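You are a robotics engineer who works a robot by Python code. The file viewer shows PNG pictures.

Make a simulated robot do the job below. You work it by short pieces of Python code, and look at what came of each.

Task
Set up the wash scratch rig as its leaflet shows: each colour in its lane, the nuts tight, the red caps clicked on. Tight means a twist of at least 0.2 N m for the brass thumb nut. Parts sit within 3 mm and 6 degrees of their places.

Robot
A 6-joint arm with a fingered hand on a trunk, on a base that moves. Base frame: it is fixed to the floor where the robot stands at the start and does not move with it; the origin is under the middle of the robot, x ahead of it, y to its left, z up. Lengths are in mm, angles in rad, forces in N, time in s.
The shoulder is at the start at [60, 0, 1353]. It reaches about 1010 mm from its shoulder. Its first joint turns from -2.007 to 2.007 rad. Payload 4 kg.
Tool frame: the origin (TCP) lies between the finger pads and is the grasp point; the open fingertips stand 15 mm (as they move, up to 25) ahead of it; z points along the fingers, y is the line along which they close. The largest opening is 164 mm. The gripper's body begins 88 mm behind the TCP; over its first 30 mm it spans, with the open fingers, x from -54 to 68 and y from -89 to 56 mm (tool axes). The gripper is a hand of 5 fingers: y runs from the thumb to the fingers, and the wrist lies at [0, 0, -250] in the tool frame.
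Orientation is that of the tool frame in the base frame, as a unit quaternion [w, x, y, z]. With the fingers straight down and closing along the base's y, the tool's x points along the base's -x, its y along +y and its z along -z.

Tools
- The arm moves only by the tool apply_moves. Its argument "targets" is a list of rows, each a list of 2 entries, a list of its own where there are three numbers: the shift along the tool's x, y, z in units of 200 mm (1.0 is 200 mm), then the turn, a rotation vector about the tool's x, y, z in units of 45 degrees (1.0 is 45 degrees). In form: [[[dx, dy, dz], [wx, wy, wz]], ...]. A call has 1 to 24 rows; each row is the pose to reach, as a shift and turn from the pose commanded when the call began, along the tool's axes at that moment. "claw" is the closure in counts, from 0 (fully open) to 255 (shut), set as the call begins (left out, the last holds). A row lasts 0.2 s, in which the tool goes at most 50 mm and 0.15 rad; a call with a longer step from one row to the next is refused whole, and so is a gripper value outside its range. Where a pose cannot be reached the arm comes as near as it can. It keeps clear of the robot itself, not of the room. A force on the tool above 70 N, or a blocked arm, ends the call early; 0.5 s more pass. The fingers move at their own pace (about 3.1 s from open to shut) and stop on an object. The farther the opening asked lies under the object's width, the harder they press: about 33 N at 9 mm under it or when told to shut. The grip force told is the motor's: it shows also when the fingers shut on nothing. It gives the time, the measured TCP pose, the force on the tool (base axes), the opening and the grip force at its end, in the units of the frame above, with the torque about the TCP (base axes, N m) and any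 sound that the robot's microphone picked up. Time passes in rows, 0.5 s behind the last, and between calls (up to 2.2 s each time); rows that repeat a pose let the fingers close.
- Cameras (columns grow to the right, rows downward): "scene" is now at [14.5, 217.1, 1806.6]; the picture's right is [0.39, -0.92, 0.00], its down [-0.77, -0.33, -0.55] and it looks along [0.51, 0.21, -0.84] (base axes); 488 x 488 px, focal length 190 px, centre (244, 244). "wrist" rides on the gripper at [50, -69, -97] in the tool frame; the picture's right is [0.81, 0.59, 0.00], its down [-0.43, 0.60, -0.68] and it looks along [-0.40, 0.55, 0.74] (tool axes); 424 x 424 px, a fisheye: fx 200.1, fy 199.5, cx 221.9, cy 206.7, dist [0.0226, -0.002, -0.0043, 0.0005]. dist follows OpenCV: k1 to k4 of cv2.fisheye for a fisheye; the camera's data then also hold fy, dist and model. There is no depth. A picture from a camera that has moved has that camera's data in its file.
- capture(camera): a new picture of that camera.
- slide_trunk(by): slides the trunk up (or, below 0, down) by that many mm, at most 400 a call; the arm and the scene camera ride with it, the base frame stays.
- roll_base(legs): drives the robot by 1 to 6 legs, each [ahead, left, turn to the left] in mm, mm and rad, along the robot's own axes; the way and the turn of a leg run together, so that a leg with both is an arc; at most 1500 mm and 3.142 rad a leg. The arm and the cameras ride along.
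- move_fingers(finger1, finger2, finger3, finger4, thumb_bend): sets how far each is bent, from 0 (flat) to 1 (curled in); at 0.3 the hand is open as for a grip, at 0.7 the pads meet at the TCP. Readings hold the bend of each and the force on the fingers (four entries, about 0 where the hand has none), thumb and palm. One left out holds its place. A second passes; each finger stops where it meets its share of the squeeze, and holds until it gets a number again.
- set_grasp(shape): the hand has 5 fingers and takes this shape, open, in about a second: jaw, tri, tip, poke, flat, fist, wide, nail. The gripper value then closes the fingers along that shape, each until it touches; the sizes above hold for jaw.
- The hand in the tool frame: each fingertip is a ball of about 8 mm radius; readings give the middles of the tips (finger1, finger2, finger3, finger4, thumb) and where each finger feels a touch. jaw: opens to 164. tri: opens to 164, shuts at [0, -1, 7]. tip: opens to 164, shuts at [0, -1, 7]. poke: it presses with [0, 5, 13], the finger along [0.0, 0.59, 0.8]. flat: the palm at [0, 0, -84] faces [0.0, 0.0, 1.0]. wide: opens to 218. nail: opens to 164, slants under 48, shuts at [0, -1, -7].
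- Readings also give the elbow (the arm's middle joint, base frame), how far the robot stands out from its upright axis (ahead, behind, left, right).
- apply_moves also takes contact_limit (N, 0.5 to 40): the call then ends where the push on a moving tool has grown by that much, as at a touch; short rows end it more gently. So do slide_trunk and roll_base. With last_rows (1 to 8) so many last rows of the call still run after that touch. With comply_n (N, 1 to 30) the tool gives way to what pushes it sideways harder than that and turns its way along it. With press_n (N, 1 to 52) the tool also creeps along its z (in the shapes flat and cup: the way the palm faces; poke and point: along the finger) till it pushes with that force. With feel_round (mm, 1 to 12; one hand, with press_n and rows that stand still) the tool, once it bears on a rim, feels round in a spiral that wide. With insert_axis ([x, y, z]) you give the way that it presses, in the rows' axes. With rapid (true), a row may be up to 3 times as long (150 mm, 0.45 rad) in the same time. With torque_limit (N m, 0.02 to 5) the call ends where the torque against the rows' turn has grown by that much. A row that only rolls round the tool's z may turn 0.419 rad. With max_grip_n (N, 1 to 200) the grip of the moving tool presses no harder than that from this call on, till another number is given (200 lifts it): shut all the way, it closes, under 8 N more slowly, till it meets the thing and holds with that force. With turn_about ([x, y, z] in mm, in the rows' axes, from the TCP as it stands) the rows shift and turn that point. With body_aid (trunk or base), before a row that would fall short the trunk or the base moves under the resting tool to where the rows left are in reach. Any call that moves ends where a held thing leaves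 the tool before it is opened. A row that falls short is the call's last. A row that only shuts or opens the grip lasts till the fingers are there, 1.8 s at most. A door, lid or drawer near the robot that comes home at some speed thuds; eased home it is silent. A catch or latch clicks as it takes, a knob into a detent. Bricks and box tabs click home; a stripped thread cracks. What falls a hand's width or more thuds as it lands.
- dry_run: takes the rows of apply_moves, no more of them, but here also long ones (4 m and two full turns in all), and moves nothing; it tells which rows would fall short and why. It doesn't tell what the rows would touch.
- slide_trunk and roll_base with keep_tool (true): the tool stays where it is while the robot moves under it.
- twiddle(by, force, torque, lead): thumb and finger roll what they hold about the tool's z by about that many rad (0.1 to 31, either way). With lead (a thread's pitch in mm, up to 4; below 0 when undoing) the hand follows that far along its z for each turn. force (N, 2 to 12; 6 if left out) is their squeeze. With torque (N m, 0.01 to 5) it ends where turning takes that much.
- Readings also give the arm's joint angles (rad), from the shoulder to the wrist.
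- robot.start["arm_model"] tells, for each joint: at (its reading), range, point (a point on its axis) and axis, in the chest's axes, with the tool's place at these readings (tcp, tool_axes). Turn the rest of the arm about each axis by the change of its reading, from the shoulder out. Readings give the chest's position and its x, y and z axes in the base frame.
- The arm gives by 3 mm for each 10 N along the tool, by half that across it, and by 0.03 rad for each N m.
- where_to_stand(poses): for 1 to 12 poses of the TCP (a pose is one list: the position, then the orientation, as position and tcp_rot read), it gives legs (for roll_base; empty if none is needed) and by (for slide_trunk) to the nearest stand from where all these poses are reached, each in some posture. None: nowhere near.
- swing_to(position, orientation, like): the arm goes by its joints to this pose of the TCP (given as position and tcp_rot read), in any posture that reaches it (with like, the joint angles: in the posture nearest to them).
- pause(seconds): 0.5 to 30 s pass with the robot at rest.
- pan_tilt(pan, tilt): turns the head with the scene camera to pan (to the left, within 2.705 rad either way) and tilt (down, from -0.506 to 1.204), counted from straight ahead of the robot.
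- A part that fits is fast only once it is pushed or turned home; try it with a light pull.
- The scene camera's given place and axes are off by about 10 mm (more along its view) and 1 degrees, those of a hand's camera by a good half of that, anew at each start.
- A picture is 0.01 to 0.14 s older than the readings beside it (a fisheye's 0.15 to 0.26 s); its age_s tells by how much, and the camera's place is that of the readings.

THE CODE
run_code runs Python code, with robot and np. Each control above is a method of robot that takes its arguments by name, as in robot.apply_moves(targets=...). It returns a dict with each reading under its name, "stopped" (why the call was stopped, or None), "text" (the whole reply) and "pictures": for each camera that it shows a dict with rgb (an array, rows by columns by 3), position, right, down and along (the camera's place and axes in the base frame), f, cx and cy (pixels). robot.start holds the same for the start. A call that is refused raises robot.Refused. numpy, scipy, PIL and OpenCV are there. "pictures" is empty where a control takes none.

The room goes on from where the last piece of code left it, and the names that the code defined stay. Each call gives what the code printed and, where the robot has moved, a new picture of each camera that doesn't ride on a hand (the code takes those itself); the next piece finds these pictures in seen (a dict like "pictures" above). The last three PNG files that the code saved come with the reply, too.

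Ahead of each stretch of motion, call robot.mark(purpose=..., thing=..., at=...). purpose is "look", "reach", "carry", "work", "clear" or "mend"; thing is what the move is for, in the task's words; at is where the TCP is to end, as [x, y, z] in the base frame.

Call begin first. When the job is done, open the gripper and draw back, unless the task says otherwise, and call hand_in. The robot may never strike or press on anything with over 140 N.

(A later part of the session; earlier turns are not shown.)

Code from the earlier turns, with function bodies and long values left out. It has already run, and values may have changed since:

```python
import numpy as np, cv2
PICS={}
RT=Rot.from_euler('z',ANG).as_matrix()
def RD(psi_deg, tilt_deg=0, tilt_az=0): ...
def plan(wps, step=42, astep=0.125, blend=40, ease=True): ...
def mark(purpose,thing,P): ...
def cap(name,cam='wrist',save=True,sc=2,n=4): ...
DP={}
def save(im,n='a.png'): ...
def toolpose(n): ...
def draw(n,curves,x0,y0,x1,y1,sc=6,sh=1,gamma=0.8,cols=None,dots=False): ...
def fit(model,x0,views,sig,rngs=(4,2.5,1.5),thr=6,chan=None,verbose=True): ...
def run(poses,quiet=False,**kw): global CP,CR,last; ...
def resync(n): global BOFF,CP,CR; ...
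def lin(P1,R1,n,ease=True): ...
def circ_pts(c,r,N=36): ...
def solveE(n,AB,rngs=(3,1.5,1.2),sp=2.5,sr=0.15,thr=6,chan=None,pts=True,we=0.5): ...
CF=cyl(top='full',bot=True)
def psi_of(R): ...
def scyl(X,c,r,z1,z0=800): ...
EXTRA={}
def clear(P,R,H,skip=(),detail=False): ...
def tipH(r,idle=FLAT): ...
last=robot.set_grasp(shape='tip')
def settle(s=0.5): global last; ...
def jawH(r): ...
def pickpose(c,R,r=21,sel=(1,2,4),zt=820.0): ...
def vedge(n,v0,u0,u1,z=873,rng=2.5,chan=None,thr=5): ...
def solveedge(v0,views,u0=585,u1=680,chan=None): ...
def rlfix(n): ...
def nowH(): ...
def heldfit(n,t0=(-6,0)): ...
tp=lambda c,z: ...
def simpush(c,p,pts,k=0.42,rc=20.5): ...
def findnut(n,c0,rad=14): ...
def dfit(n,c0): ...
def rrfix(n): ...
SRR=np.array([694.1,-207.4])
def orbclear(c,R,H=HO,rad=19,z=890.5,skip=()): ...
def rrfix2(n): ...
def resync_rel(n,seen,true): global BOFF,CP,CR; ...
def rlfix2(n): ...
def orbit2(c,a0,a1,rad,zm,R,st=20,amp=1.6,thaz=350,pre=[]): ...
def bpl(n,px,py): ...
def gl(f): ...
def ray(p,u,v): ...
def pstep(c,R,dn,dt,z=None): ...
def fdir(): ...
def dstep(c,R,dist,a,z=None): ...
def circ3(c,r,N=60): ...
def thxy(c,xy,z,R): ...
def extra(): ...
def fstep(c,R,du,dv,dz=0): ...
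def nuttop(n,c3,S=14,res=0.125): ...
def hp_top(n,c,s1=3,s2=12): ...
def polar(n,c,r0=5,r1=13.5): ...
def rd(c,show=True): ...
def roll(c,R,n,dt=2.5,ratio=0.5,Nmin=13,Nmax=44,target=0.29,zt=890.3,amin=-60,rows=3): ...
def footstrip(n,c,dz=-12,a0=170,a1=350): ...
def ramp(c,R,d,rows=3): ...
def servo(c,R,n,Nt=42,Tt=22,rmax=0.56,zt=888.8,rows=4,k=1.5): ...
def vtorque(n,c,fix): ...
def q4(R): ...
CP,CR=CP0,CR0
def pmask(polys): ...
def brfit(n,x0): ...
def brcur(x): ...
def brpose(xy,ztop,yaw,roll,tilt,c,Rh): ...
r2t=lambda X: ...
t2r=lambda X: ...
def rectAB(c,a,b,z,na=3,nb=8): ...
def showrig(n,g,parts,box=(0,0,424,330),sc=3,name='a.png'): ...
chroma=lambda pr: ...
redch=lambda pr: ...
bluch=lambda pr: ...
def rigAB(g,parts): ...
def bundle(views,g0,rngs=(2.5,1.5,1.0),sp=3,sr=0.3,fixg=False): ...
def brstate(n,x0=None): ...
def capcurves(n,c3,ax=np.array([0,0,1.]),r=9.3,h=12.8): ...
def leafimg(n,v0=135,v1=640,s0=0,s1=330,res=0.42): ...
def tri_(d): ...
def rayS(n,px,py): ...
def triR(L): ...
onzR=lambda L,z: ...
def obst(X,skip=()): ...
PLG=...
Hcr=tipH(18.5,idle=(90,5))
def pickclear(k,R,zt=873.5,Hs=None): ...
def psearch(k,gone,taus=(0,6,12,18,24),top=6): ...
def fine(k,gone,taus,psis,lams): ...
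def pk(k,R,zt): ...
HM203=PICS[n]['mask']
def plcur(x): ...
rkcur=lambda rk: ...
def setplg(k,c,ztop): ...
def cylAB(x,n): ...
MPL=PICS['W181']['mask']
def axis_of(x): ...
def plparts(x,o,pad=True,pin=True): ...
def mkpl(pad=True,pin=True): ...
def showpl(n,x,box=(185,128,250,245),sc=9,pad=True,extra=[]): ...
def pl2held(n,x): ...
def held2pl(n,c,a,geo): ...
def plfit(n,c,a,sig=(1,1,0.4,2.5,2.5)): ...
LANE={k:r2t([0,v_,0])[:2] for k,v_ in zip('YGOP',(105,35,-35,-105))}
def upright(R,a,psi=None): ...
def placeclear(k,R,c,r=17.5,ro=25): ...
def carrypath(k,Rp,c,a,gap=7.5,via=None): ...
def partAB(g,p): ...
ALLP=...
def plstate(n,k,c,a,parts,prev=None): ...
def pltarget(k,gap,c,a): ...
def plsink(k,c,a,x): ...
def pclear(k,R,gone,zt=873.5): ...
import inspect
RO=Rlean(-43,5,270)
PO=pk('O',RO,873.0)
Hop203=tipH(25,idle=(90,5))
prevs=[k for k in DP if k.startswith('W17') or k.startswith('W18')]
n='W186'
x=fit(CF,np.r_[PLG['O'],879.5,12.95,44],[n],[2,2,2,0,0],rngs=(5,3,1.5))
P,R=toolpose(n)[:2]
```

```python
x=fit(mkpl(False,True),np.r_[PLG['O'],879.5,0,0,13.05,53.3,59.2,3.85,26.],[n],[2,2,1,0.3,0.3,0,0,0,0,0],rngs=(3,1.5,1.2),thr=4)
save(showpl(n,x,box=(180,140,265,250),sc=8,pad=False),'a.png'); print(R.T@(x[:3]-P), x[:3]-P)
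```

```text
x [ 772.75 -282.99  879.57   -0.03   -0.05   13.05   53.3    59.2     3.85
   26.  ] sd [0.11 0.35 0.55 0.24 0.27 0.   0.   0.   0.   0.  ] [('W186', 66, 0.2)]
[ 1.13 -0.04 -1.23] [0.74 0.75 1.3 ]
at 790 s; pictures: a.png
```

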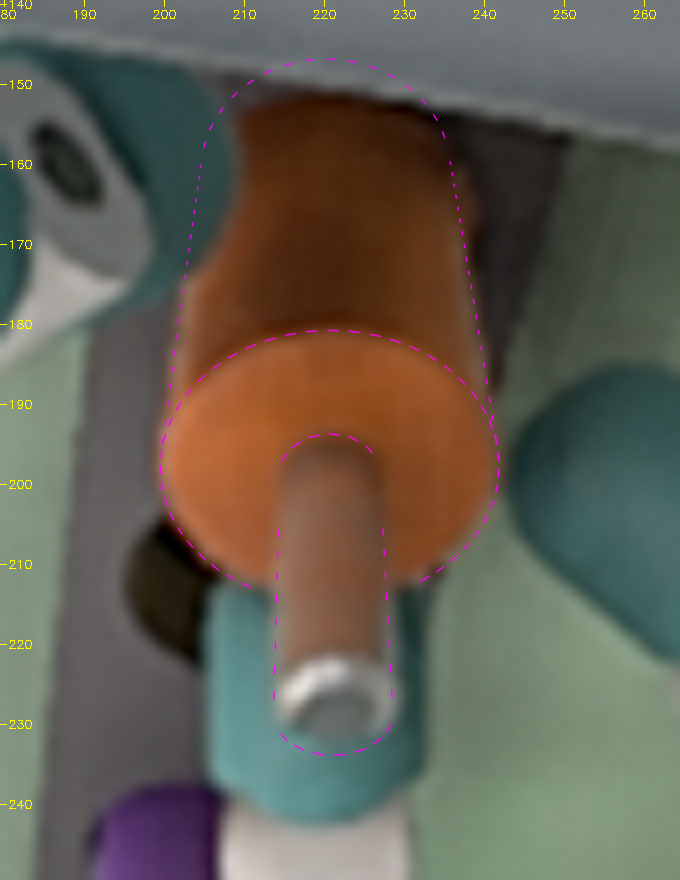

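```python
Pg=CP+np.array([0.6,0.6,1.0])
run([(Pg,CR)]*4,claw=255,max_grip_n=14)
print(last.get('touch'),last['fingertips'],last['finger forces'])
assert 18<last['gripper_width']<28
EXTRA.pop('plO')
mark('carry','orange plunger',np.r_[LANE['O'],933])
run(lin(CP+[0,0,30],CR,5),contact_limit=7)
settle(); p=cap('W187'); n='W187'; PICS[n]['mask']=MPL; DP[n]=DP['W185'].copy()
cO,aO=np.array([0,0,0.]),RO.T@np.array([0,0,1.])
x,cO,aO=plfit(n,cO,aO); print(cO,aO,np.degrees(np.arccos(-aO[2])))
save(showpl(n,x),'a.png'); print(last['fingertips'])
```

```text
t 790.8  pos [ 771.9  -280.78  877.8 ] err [-0.1   1.36 -2.38] rerr [ 0.35 -0.18  0.48] F [-0.31  0.07  0.  ] Tq [ 0.    0.   -0.02] w 23.0 gf 14.1
   ['mean force: [0.07, 0.04, 0.58]', 'touch: [-, [8.4, 10.9, 5.8], [-7.5, 11.4, 6.1], -, [-0.2, -12.7, 5.9]]']
[None, [8.4, 10.9, 5.8], [-7.5, 11.4, 6.1], None, [-0.2, -12.7, 5.9]] [[107.3, -34.8, -6.5], [10.8, 15.5, 5.5], [-10.4, 15.1, 5.9], [-107.3, -34.1, -6.3], [0.4, -17.3, 5.4]] [0.1, 7.4, 7.2, 0.0, 12.2, 0.0]
t 792.6  pos [ 772.11 -281.02  910.  ] err [ 0.11  1.12 -0.18] rerr [ 0.35 -0.18  0.48] F [-0.09  0.05 -0.5 ] Tq [ 0.01 -0.01 -0.02] w 23.5 gf 14.0
   ['touch: [-, [8.4, 12.0, 5.7], [-7.8, 11.3, 6.6], -, [-0.7, -12.3, 6.4]]']
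x [ 773.28 -282.86  909.7     0.45   -0.41   13.05   53.3    59.2     3.85
   26.  ] sd [0.12 0.26 0.34 0.23 0.23 0.   0.   0.   0.   0.  ] [('W187', 76, 0.21)]
[0.35 0.4  0.1 ] [ 0.07 -0.04 -1.  ] 4.545692449000257
[[89.1, -28.8, 4.3], [10.8, 15.5, 5.5], [-10.4, 15.1, 5.9], [-88.2, -29.7, 5.2], [0.4, -17.3, 5.4]]
at 793 s; pictures: scene, W187.png, a.png
```

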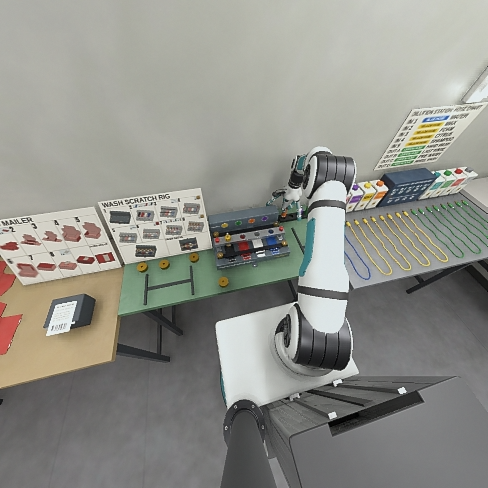

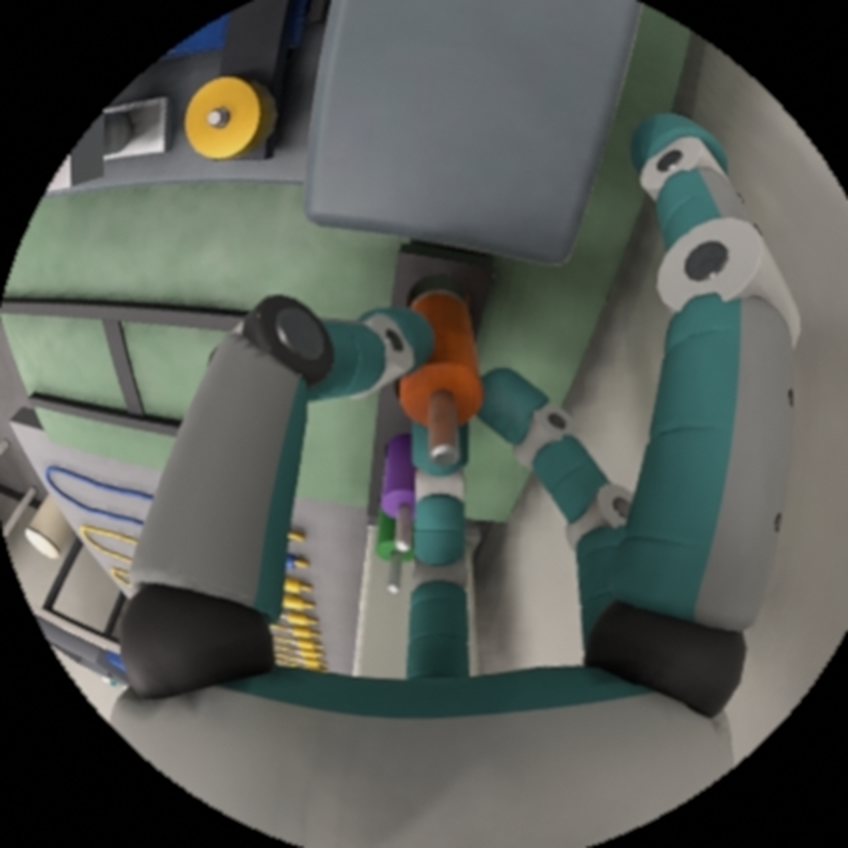

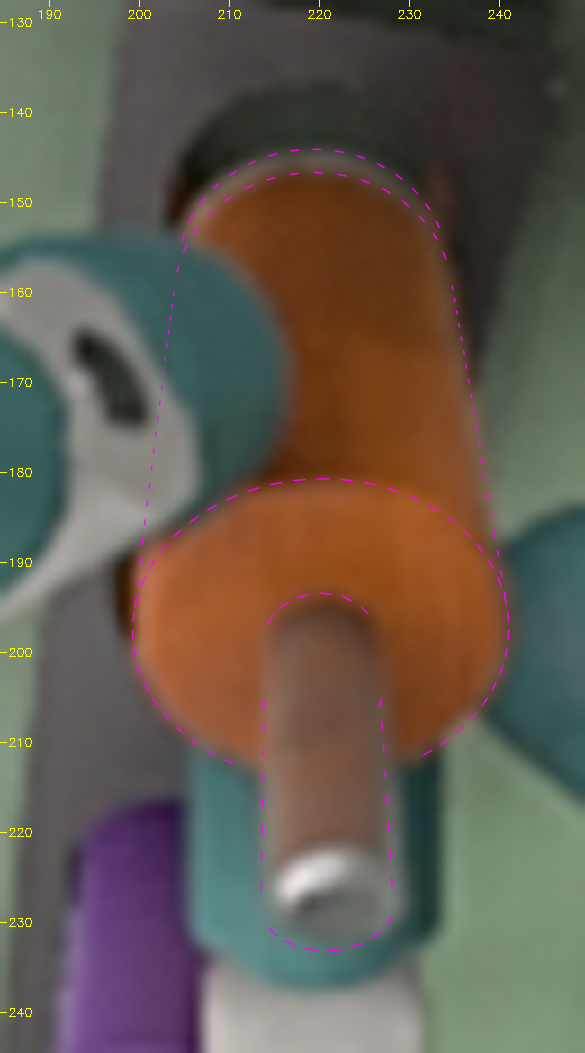

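```python
for psi in range(-60,31,10): print(psi,placeclear('O',upright(CR,aO,psi),cO))
RpO=upright(CR,aO,-30)
ps,Ph=carrypath('O',RpO,cO,aO); print(Ph); 
for P_,R_ in ps: print(P_)
print(ALLP)
```

```text
-60 [32.2, 25.5, 23.4, 40.1]
-50 [25.0, 35.7, 36.0, 49.1]
-40 [14.9, 24.5, 35.8, 44.4]
-30 [10.6, 18.7, 21.9, 26.5]
-20 [10.6, 17.6, 11.1, 15.5]
-10 [10.6, 18.6, 16.1, 19.7]
0 [3.2, 10.6, 19.5, 32.6]
10 [-0.7, 5.4, 3.8, 21.8]
20 [-0.7, -1.8, 0.7, 20.7]
30 [-0.7, 5.6, 9.0, 24.2]
[(38, 14), (41, 24), (29, 33), (23, 56), (23, 67), (36, 66), (36, 70), (34, 77), (18, 55), (7, 49)]
[630.29 -87.66 982.29]
[ 772.   -282.14  926.91]
[ 772.   -282.14  960.39]
[ 762.56 -269.19  997.32]
[ 739.93 -238.12 1011.75]
[ 715.28 -204.3  1011.37]
[ 690.64 -170.49 1010.93]
[ 666.   -136.67 1010.5 ]
[ 641.42 -102.94 1008.65]
[631.   -88.64 992.58]
[630.29 -87.66 982.29]
[('lab', 35), ('lab', -35), ('lab', -105), ('nut', -62, 155.05), ('nut', 62, 155.05), ('nut', -62, -155.05), ('nut', 62, -155.05), ('disc', 105), ('disc', 35), ('disc', -35), ('disc', -105)]
at 793 s; pictures: none, as the robot has not moved
```

```python
RpO=upright(CR,aO)
ps,Ph=carrypath('O',RpO,cO,aO)
mark('carry','orange plunger',np.r_[LANE['O'],932.7]-RpO@cO)
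run(ps); settle(); p=cap('W188'); n='W188'
print(last.get('touch'))
```

```text
[(38, 14), (41, 24), (29, 33), (23, 56), (23, 68), (36, 66), (36, 76), (34, 77), (18, 61), (7, 51)]
t 796.1  pos [629.03 -88.   982.2 ] err [-1.25 -0.46 -0.09] rerr [0.36 0.01 0.21] F [ 0.14  0.04 -1.1 ] Tq [-0.01 -0.01  0.  ] w 23.4 gf 14.3
   ['touch: [-, [8.0, 11.1, 5.6], [-8.3, 11.1, 5.4], -, [0.6, -12.2, 6.7]]']
[None, [8.1, 11.0, 5.8], [-8.1, 11.3, 5.8], None, [-0.1, -12.4, 6.6]]
at 797 s; pictures: scene, W188.png
```

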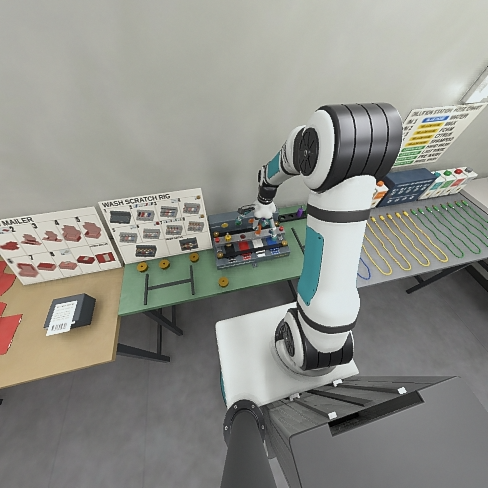

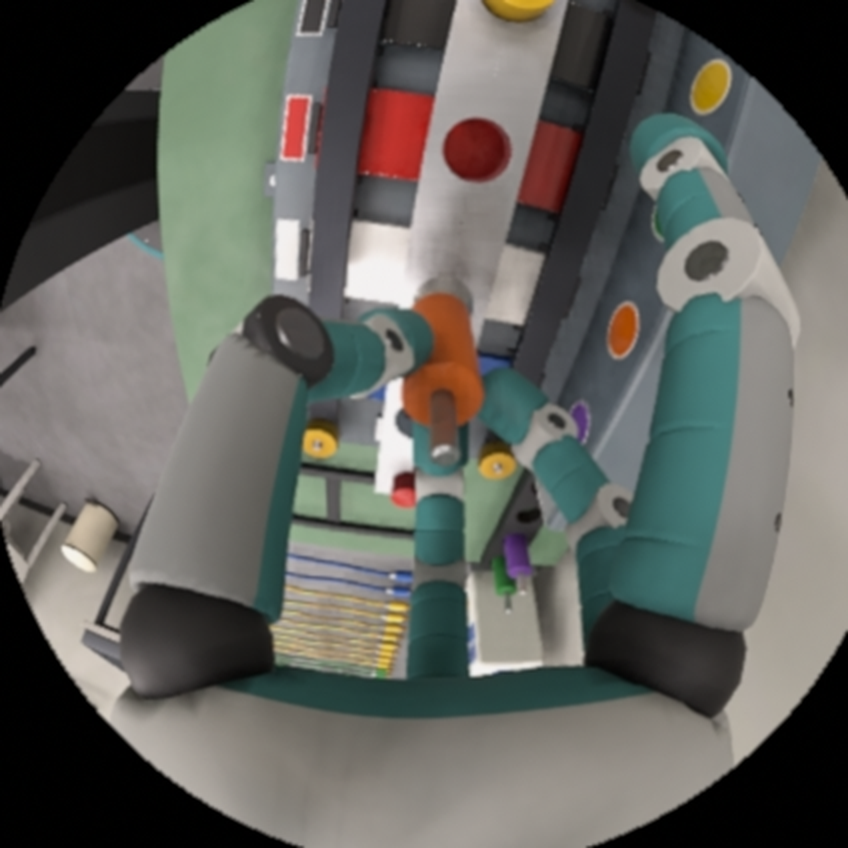

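```python
partsO=[('lab',35),('lab',-35),('nut',-62,-155.05),('nut',62,-155.05),('disc',105),('disc',-35),('hole',35),('hole',-35)]
x,cO,aO=plstate(n,'O',cO,aO,partsO); print(cO,aO,DP[n])
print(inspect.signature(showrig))
```

```text
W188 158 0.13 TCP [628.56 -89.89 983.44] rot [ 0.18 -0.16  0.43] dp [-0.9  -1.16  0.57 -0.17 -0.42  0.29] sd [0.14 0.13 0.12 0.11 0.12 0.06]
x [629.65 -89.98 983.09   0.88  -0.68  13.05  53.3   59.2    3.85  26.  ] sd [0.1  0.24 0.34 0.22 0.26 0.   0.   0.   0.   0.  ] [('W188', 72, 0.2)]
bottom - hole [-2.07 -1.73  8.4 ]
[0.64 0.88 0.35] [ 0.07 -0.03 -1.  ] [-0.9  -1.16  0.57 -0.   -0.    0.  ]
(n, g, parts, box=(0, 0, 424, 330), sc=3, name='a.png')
at 797 s; pictures: a.png
```

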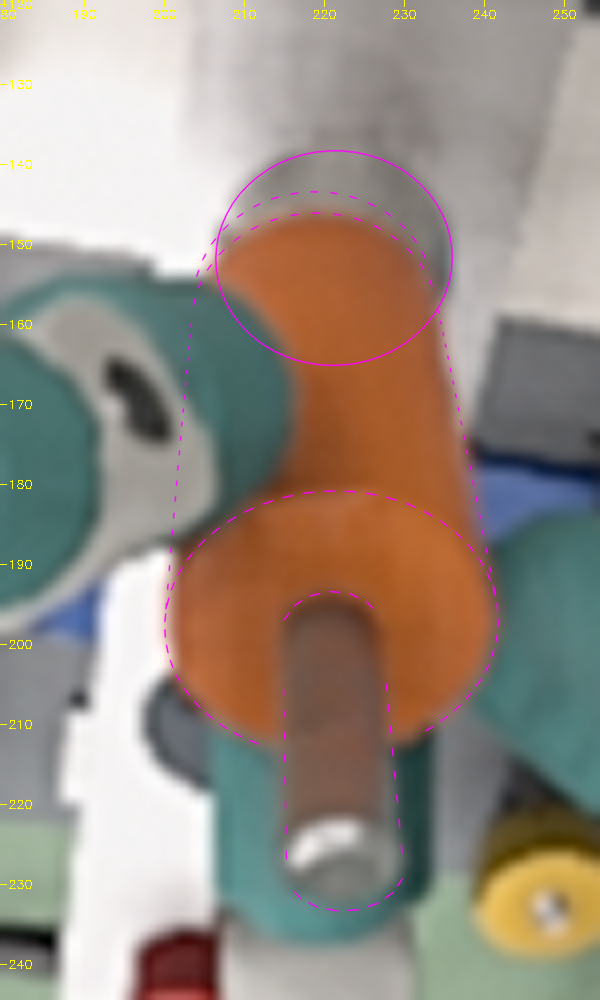

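```python
resync(n); Pt,Rt=pltarget('O',3,cO,aO); print(Pt-CP)
run(lin(Pt,Rt,3),contact_limit=3); settle(); p=cap('W189',save=False); n='W189'
x,cO,aO=plstate(n,'O',cO,aO,partsO,'W188'); print(cO,aO)
```

```text
resync [628.56 -89.89 983.44] BOFF [ 0.33  1.85 -1.34]
[ 1.16  2.43 -5.41]
t 797.6  pos [629.31 -85.96 978.5 ] err [-0.41  1.5   0.47] rerr [ 0.03  0.34 -0.16] F [0.29 0.88 0.1 ] Tq [0.01 0.01 0.02] w 23.4 gf 14.5
   ['touch: [-, [7.6, 10.6, 6.1], [-7.1, 10.9, 5.5], -, [0.0, -11.6, 6.5]]']
W189 159 0.13 TCP [628.97 -86.15 977.77] rot [-0.19  0.02 -0.01] dp [-0.91 -1.46 -0.6  -0.33 -0.42  0.14] sd [0.13 0.12 0.12 0.1  0.12 0.06]
x [630.1  -86.42 977.29  -0.3    0.4   13.05  53.3   59.2    3.85  26.  ] sd [0.11 0.26 0.34 0.24 0.27 0.   0.   0.   0.   0.  ] [('W189', 75, 0.3)]
bottom - hole [-0.4   0.72  2.59]
[0.53 1.02 0.5 ] [ 0.07 -0.03 -1.  ]
at 798 s; pictures: scene, a.png
```

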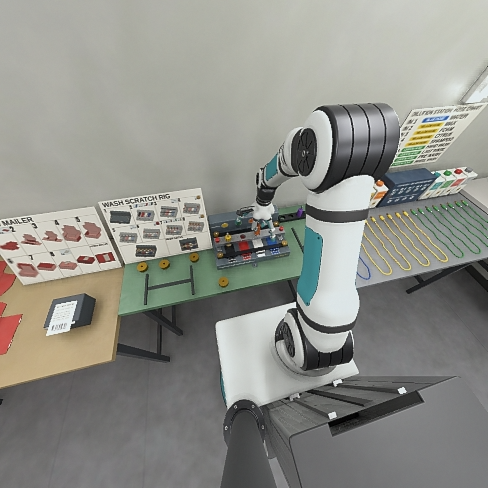

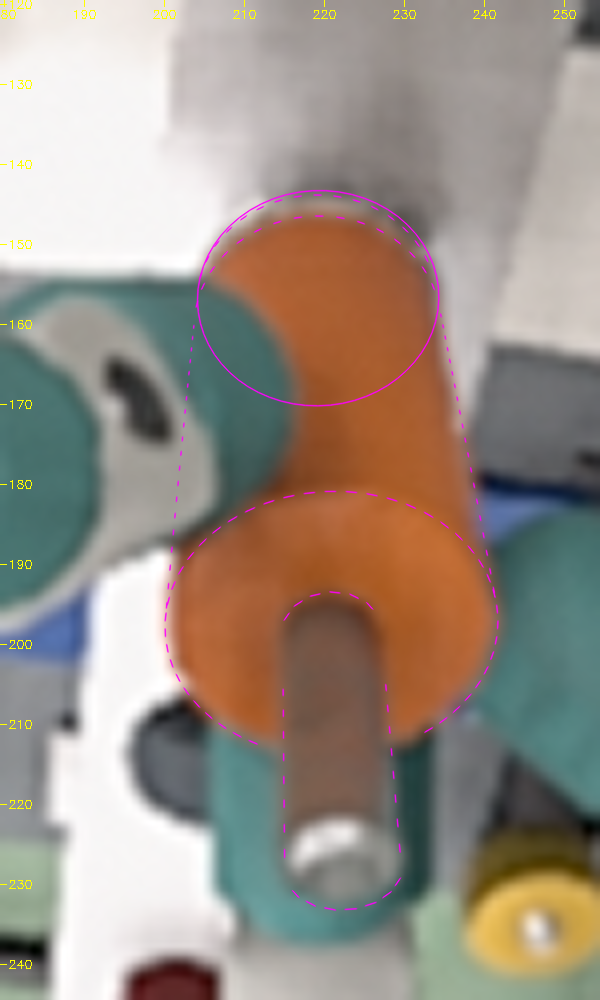

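```python
resync(n); Pt,Rt=pltarget('O',0,cO,aO); print(Pt-CP)
d=Pt-CP
rows=[(CP+d*[1,1,0.4],Rt),(Pt,Rt)]+[(Pt-[0,0,q],Rt) for q in (1.5,3,5,7.5,10)]
r=run(rows,contact_limit=2.5,max_grip_n=22); print(r['stopped'])
settle(); p=cap('W190',save=False); n='W190'
x,cO,aO=plstate(n,'O',cO,aO,partsO,'W189'); print(cO,aO,RT.T@np.array(last['ft_force']))
```

```text
resync [628.97 -86.15 977.77] BOFF [0.48 1.04 0.23]
[ 0.71 -1.14 -2.58]
t 799.9 STOP pos [631.1  -87.25 971.9 ] err [1.41 0.04 0.23] rerr [ 0.3  -0.14 -0.08] F [-1.11 -0.5  -1.1 ] Tq [-0.    0.04  0.03] w 23.4 gf 21.1
   ['touch: [-, [8.2, 9.7, 5.1], [-7.4, 9.8, 5.5], -, [0.1, -12.5, 4.8]]', "stopped in row 6: the force on the tool changed by as much as was asked; the commanded pose now lies on the row's line, as far along as the tool got"]
stopped in row 6: the force on the tool changed by as much as was asked; the commanded pose now lies on the row's line, as far along as the tool got
W190 151 0.14 TCP [631.11 -86.62 972.38] rot [ 0.09 -0.35  0.01] dp [-1.2  -0.85  0.19 -0.27 -0.35  0.16] sd [0.13 0.11 0.12 0.1  0.12 0.06]
x [631.93 -86.87 971.8    0.41   0.13  13.05  53.3   59.2    3.85  26.  ] sd [0.11 0.27 0.34 0.24 0.32 0.   0.   0.   0.   0.  ] [('W190', 70, 0.21)]
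bottom - hole [ 0.7   0.54 -2.9 ]
[0.33 0.78 0.59] [ 0.08 -0.02 -1.  ] [0.05 0.09 0.3 ]
at 800 s; pictures: scene, a.png
```

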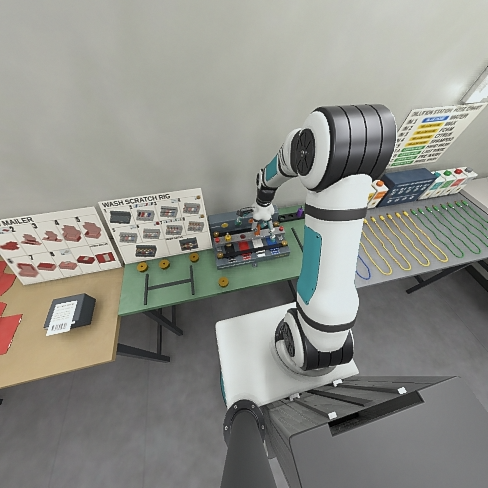

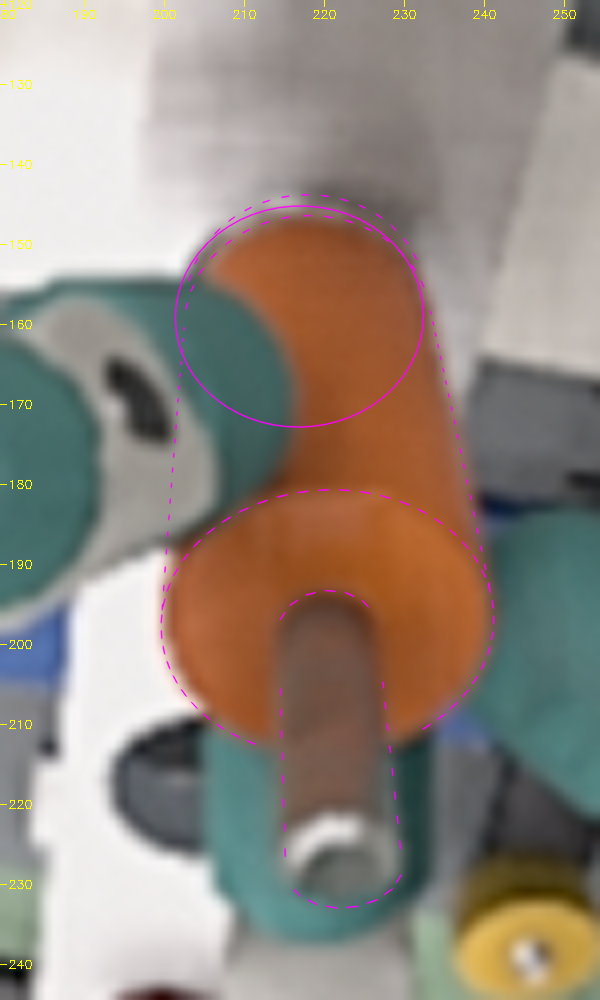

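```python
resync(n)
d=np.r_[LANE['O']-x[:2],0]*0.7; P0=CP.copy(); tot=x[2]-932.3
ds=[1.5,3.5,6,9]+list(np.arange(13,tot-4,5))+[tot-3,tot-1.5,tot,tot+1.2,tot+2.4]
r=run([(P0+d*min(1,q/2)-[0,0,q],CR) for q in ds],contact_limit=4); print('top at',(CP+CR@cO)[2],last.get('touch'))
settle(); p=cap('W191'); n='W191'
x,cO,aO=plstate(n,'O',cO,aO,partsO,'W190'); print(cO,aO,RT.T@np.array(last['ft_force']))
```

```text
resync [631.11 -86.62 972.38] BOFF [ 0.87  1.64 -0.68]
t 801.7 STOP pos [631.25 -86.41 967.4 ] err [ 0.92  0.69 -0.68] rerr [ 0.33  0.23 -0.08] F [ 0.35 -0.79  1.6 ] Tq [-0.02  0.01 -0.01] w 23.2 gf 21.9
   ['touch: [-, [8.0, 11.0, 5.8], [-7.3, 10.3, 6.4], -, [-0.3, -12.9, 5.9]]', "stopped in row 4: the force on the tool changed by as much as was asked; the commanded pose now lies on the row's line, as far along as the tool got"]
top at 967.4996223557204 [None, [8.0, 11.0, 5.8], [-7.3, 10.3, 6.4], None, [-0.3, -12.9, 5.9]]
W191 149 0.13 TCP [630.16 -87.72 967.66] rot [ 0.02 -0.13  0.01] dp [-0.97 -1.1   0.13 -0.31 -0.56  0.16] sd [0.12 0.11 0.11 0.1  0.12 0.06]
x [630.89 -88.06 966.99  -0.7   -0.87  13.05  53.3   59.2    3.85  26.  ] sd [0.11 0.25 0.33 0.23 0.28 0.   0.   0.   0.   0.  ] [('W191', 72, 0.2)]
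bottom - hole [ 0.81  0.39 -7.7 ]
[0.19 0.79 0.66] [ 0.06 -0.03 -1.  ] [-0.43  0.25  0.5 ]
at 802 s; pictures: scene, W191.png, a.png
```

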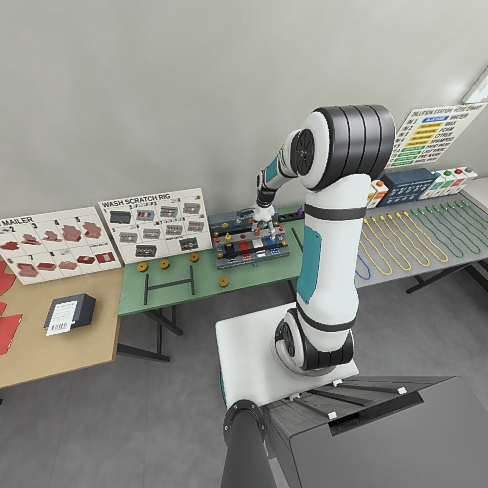

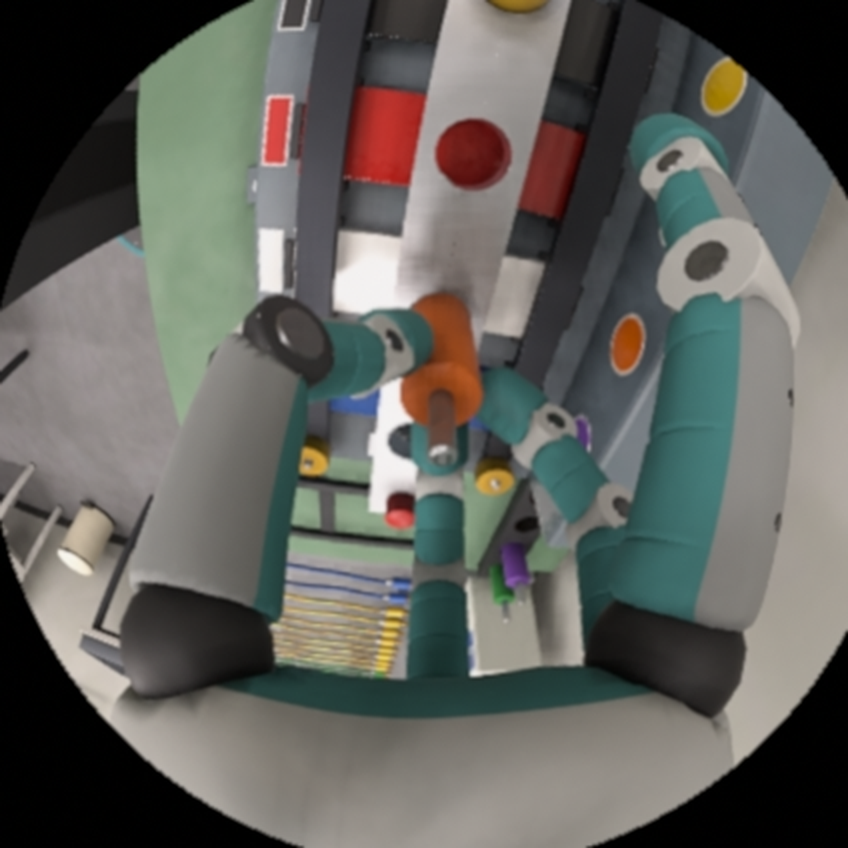

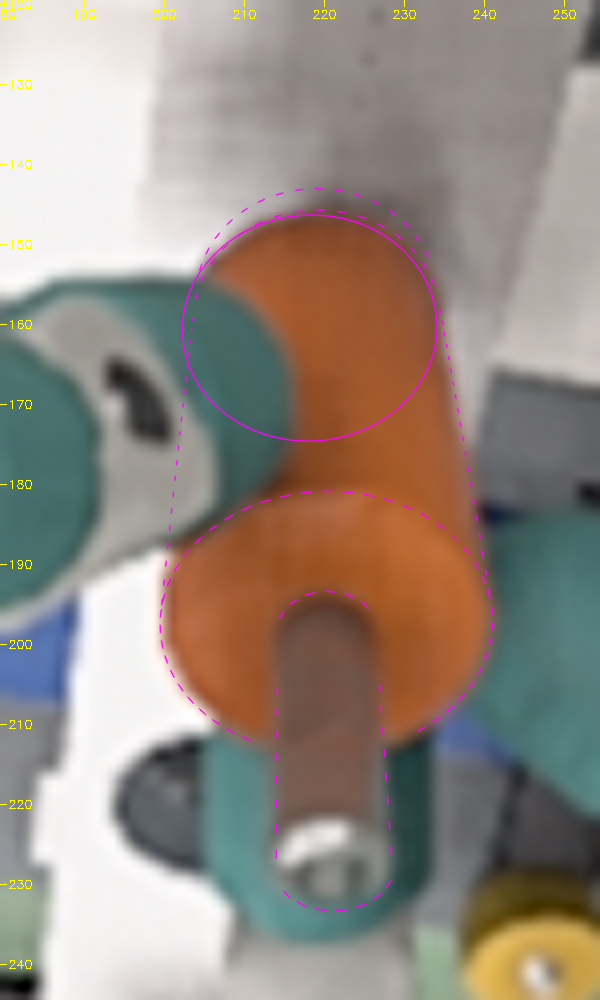

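```python
resync(n)
P0=CP.copy(); tot=x[2]-932.3
ds=[2,5]+list(np.arange(9,tot-4,5))+[tot-3,tot-1.5,tot,tot+1.2,tot+2.4]
r=run([(P0-[0,0,q],CR) for q in ds],contact_limit=5); print('top at',(CP+CR@cO)[2],last.get('touch'))
settle(); p=cap('W192'); n='W192'
x,cO,aO=plstate(n,'O',cO,aO,partsO,'W191'); print(cO,aO,RT.T@np.array(last['ft_force']))
```

```text
resync [630.16 -87.72 967.66] BOFF [ 1.09  1.3  -0.26]
t 804.9  pos [630.28 -87.46 931.6 ] err [0.12 0.25 1.03] rerr [ 0.21  0.23 -0.1 ] F [-0.04  0.72  1.9 ] Tq [-0.03  0.01  0.  ] w 22.9 gf 22.1
   ['touch: [-, [7.7, 10.8, 6.2], [-8.3, 10.6, 6.9], -, [-0.5, -13.3, 6.0]]']
top at 929.9 [None, [7.7, 10.8, 6.2], [-8.3, 10.6, 6.9], None, [-0.5, -13.3, 6.0]]
W192 113 0.15 TCP [629.34 -88.04 932.05] rot [-0.13  0.21 -0.03] dp [-1.35  0.04  0.61 -0.49 -0.05  0.14] sd [0.08 0.07 0.11 0.1  0.1  0.06]
x [630.16 -88.05 931.49  -1.16  -1.6   13.05  53.3   59.2    3.85  26.  ] sd [0.11 0.26 0.34 0.3  0.42 0.   0.   0.   0.   0.  ] [('W192', 55, 0.25)]
bottom - hole [  0.54   1.15 -43.18]
[0.5  0.62 0.59] [ 0.04 -0.02 -1.  ] [0.44 0.55 2.3 ]
at 805 s; pictures: scene, W192.png, a.png
```

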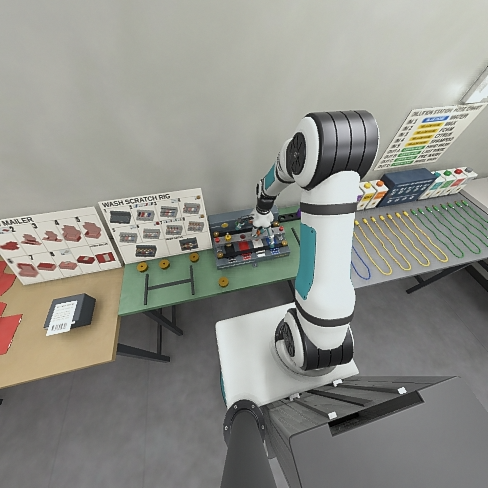

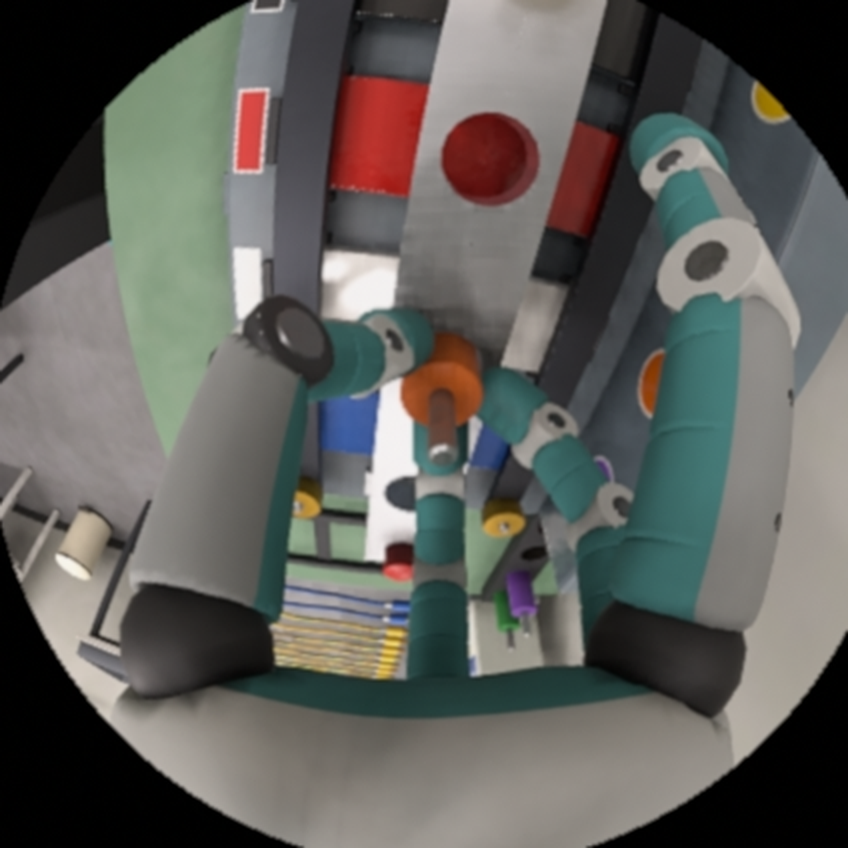

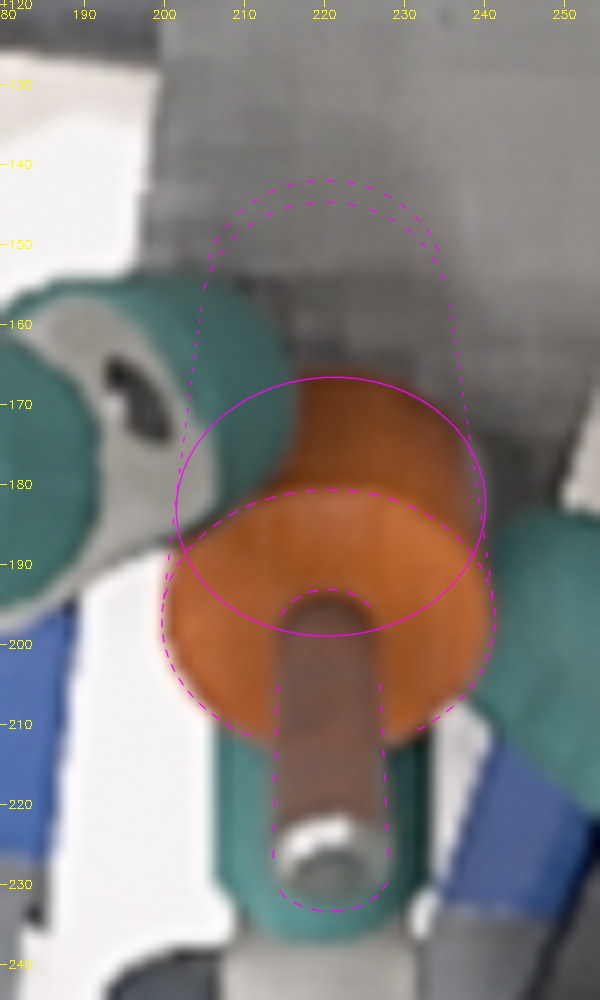

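```python
def placed(k):
    c=LANE[k].copy()
    EXTRA['pl'+k]=lambda X,c=c:np.minimum(scyl(X,c,13,932.7),scyl(X,c,3.9,958.7))
placed('O')
def topick(k,R,zt=873.0,zh=1005):
    Pk=pk(k,R,zt); P0=CP.copy(); d=Pk[:2]-P0[:2]; d/=np.linalg.norm(d)
    wps=[(P0+[0,0,42],CR),(np.r_[P0[:2]+25*d,zh],CR),(np.r_[Pk[:2]-18*d,zh-3],R),(Pk+[0,0,70],R),(Pk+[0,0,52],R)]
    ps=plan(wps,step=42,blend=25)
    for P_,R_ in ps: print(P_.round(),round(psi_of(R_)),clear(P_,R_,Hop203,detail=18),clear(P_,R_,tipH(25),detail=18))
    for dz in (40,30,20,10,0): print(dz,clear(Pk+[0,0,dz],R,tipH(25),detail=15,skip=('pl'+k,)),clear(Pk+[0,0,dz],R,Hop203,detail=15,skip=('pl'+k,)),clear(Pk+[0,0,dz],R,Hcr,detail=15,skip=('pl'+k,)))
    return Pk,ps
RP=RD(-10); PP,ps=topick('P',RP)
print(clear(CP,CR,tipH(25),detail=20))
```

```text
[630. -88. 946.] -42 {'bridge': (14.2, 'f3D'), 'plO': (4.5, 'f3D')} {'bridge': (14.2, 'f3D'), 'plO': (4.5, 'f3D')}
[632. -92. 976.] -42 {'plO': (12.5, 'thD')} {'plO': (12.5, 'thD')}
[ 644. -116. 1002.] -42 {} {}
[ 661. -151. 1005.] -37 {} {}
[ 678. -185. 1004.] -33 {} {}
[ 695. -220. 1004.] -28 {} {}
[ 712. -254. 1003.] -24 {} {}
[ 728. -289. 1003.] -19 {} {}
[ 745. -324. 1002.] -15 {} {}
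[ 762. -357.  997.] -10 {} {}
[ 770. -373.  963.] -10 {} {}
[ 772. -378.  941.] -10 {'jug': (17.8, 'f4D')} {'jug': (11.2, 'f4D')}
[ 772. -378.  931.] -10 {'jug': (17.8, 'f4D')} {'jug': (10.4, 'f4D')}
40 {'jug': (10.4, 'f4D')} {} {}
30 {'jug': (10.4, 'f4D')} {} {}
20 {'jug': (10.4, 'f4D')} {} {}
10 {'plG': (13.3, 'f3D'), 'jug': (10.4, 'f4D')} {'plG': (13.3, 'f3D')} {'plG': (14.8, 'f3D')}
0 {'plG': (11.6, 'f3D'), 'jug': (10.4, 'f4D')} {'plG': (11.6, 'f3D')} {'plG': (12.0, 'f3D')}
{'bridge': (-1.2, 'f3D'), 'plO': (3.2, 'f2D')}
at 805 s; pictures: none, as the robot has not moved
```

```python
mark('clear','orange plunger',CP+[0,0,45])
P0=CP.copy()
run([(P0+[0,0,0.6],CR),(P0+[0,0,1.5],CR),(P0+[0,0,2.5],CR)],claw=203)
assert last['gripper_width']>31
mark('reach','purple plunger',PP)
run(ps); settle()
p=cap('W193'); n='W193'; PICS[n]['mask']=HM203; print(last['fingertips'])
DP[n]=DP['W185'].copy()
solveE(n,[circ_pts(np.r_[SRR,892.7],12.65,48),cylAB(np.r_[PLG['P'],879.5,12.95,44],n)],rngs=(6,4,2.5,1.5,1.2))
save(draw(n,[circ3(np.r_[PLG['P'],879.5],12.95),circ3(np.r_[SRR,892.7],12.65),circ3(np.r_[PLG['P'],905.5],3.85),circ3(np.r_[PLG['G'],905.5],3.85),circ3(np.r_[PLG['G'],879.5],12.95)],100,10,280,260,sc=4),'a.png')
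```

```text
t 807.1  pos [628.37 -86.56 932.1 ] err [-1.79  1.15 -0.97] rerr [ 0.21  0.23 -0.1 ] F [0.72 0.62 0.6 ] Tq [-0.03 -0.02 -0.04] w 35.3 gf 0.0
   ['touch: [-, -, [-17.4, 16.6, 14.7], -, -]']
t 810.7  pos [ 769.93 -375.51  927.3 ] err [-1.89  2.28 -3.9 ] rerr [ 0.18  0.71 -0.29] F [-0.7   0.18  0.2 ] Tq [0.01 0.03 0.01] w 32.9 gf 0.0
[[113.3, -36.2, -11.4], [14.0, 19.7, 6.6], [-14.1, 20.3, 6.8], [-112.3, -36.3, -10.9], [0.0, -24.7, 7.4]]
W193 TCP [ 769.82 -377.13  927.86] rot [-0.11  0.68 -0.25] off [-2.    0.67 -3.34] sd [0.3  0.27 0.61] edges 172 0.35 {}
at 811 s; pictures: scene, W193.png, a.png
```

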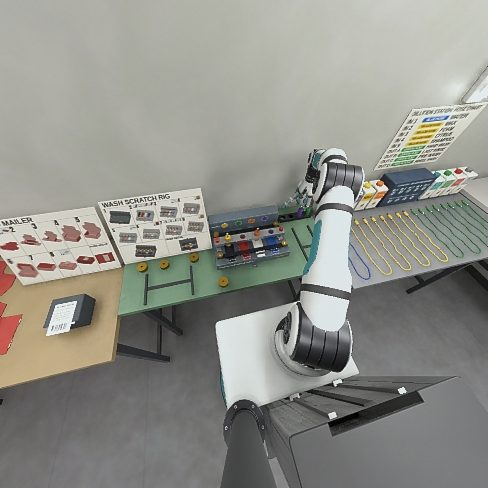

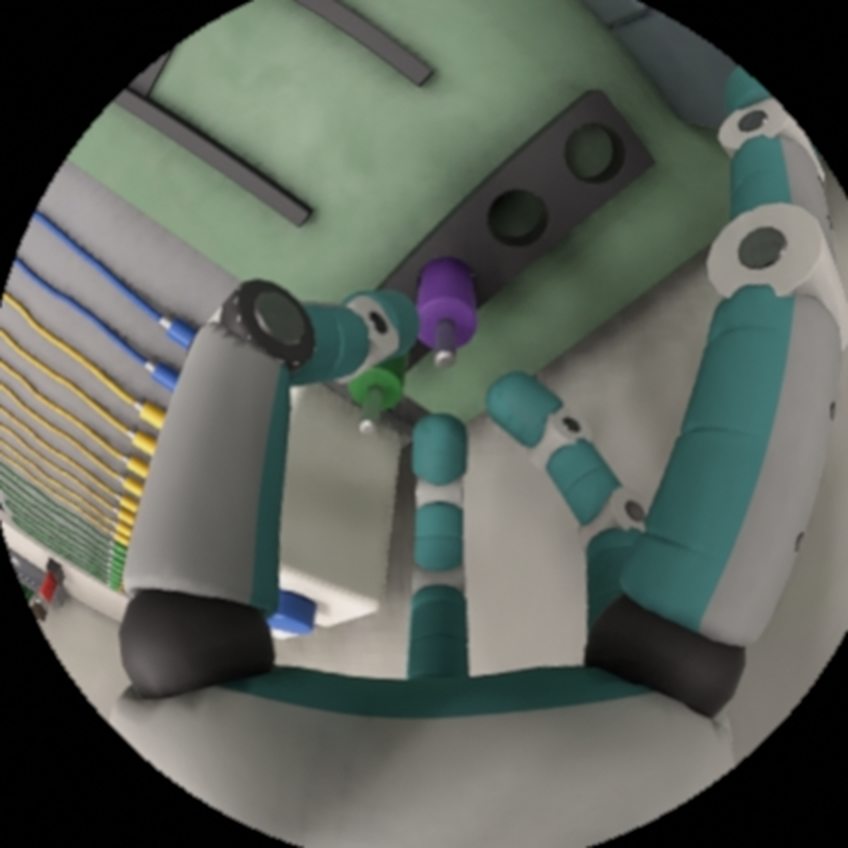

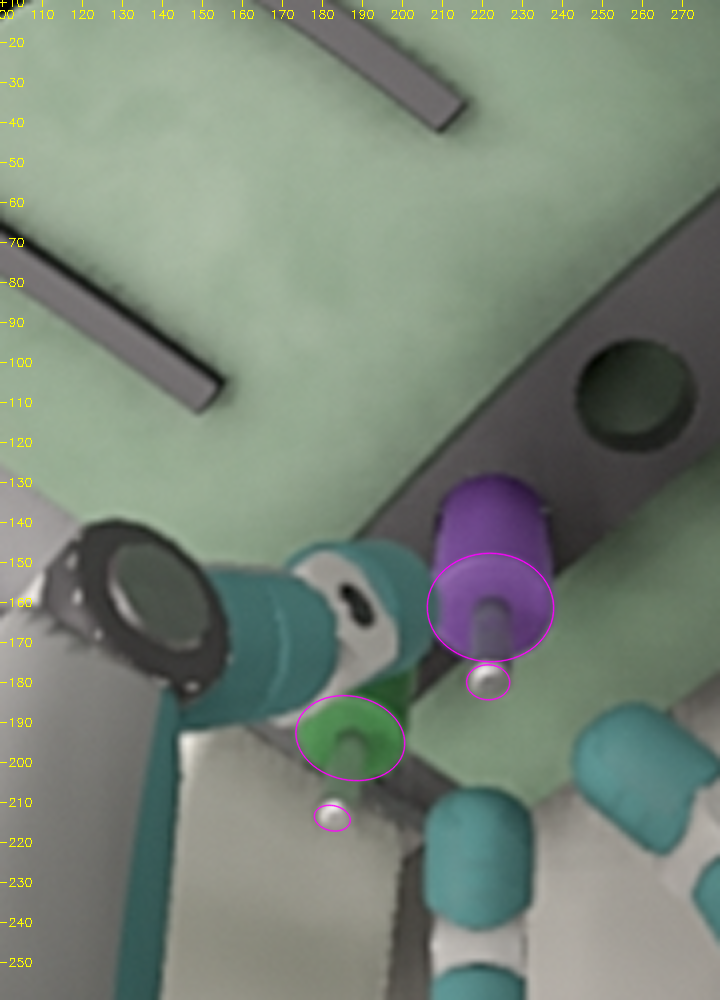

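```python
solveE(n,[circ_pts(np.r_[PLG['G'],879.5],12.95,32),cylAB(np.r_[PLG['P'],879.5,12.95,44],n),circ_pts(np.r_[PLG['O'],835.5],13.5,32),circ_pts(np.r_[PLG['Y'],835.5],13.5,32)],rngs=(2.5,1.5,1.2))
resync(n)
PPg=PP+[0,0,1.3]
run(lin(PPg,RP,6),contact_limit=3)
settle(); p=cap('W194'); n='W194'; PICS[n]['mask']=HM203; DP[n]=DP['W193'].copy()
print(last.get('touch')); P,R=toolpose(n)[:2]
x=fit(mkpl(False,True),np.r_[PLG['P'],879.5,0,0,13.05,53.3,59.2,3.85,26.],[n],[2,2,1,0.3,0.3,0,0,0,0,0],rngs=(4,3,1.5,1.2),thr=4)
save(showpl(n,x,box=(180,140,265,250),sc=8,pad=False),'a.png'); print(R.T@(x[:3]-P), x[:3]-P)
```

```text
W193 TCP [ 769.86 -377.13  927.83] rot [-0.16  0.65 -0.37] off [-1.97  0.66 -3.37] sd [0.21 0.19 0.31] edges 226 0.35 {}
resync [ 769.86 -377.13  927.83] BOFF [ 0.02  1.53 -0.43]
t 813.6  pos [ 773.27 -377.73  881.5 ] err [1.45 0.07 1.  ] rerr [ 0.41 -0.06  0.12] F [-0.74  0.9  -0.4 ] Tq [ 0.   -0.01 -0.01] w 32.9 gf 0.0
None
x [ 773.43 -377.71  878.      0.09   -0.04   13.05   53.3    59.2     3.85
   26.  ] sd [0.27 0.3  0.52 0.27 0.24 0.   0.   0.   0.   0.  ] [('W194', 73, 0.2)]
[0.65 0.11 3.6 ] [ 0.23  0.62 -3.6 ]
at 814 s; pictures: scene, W194.png, a.png
```

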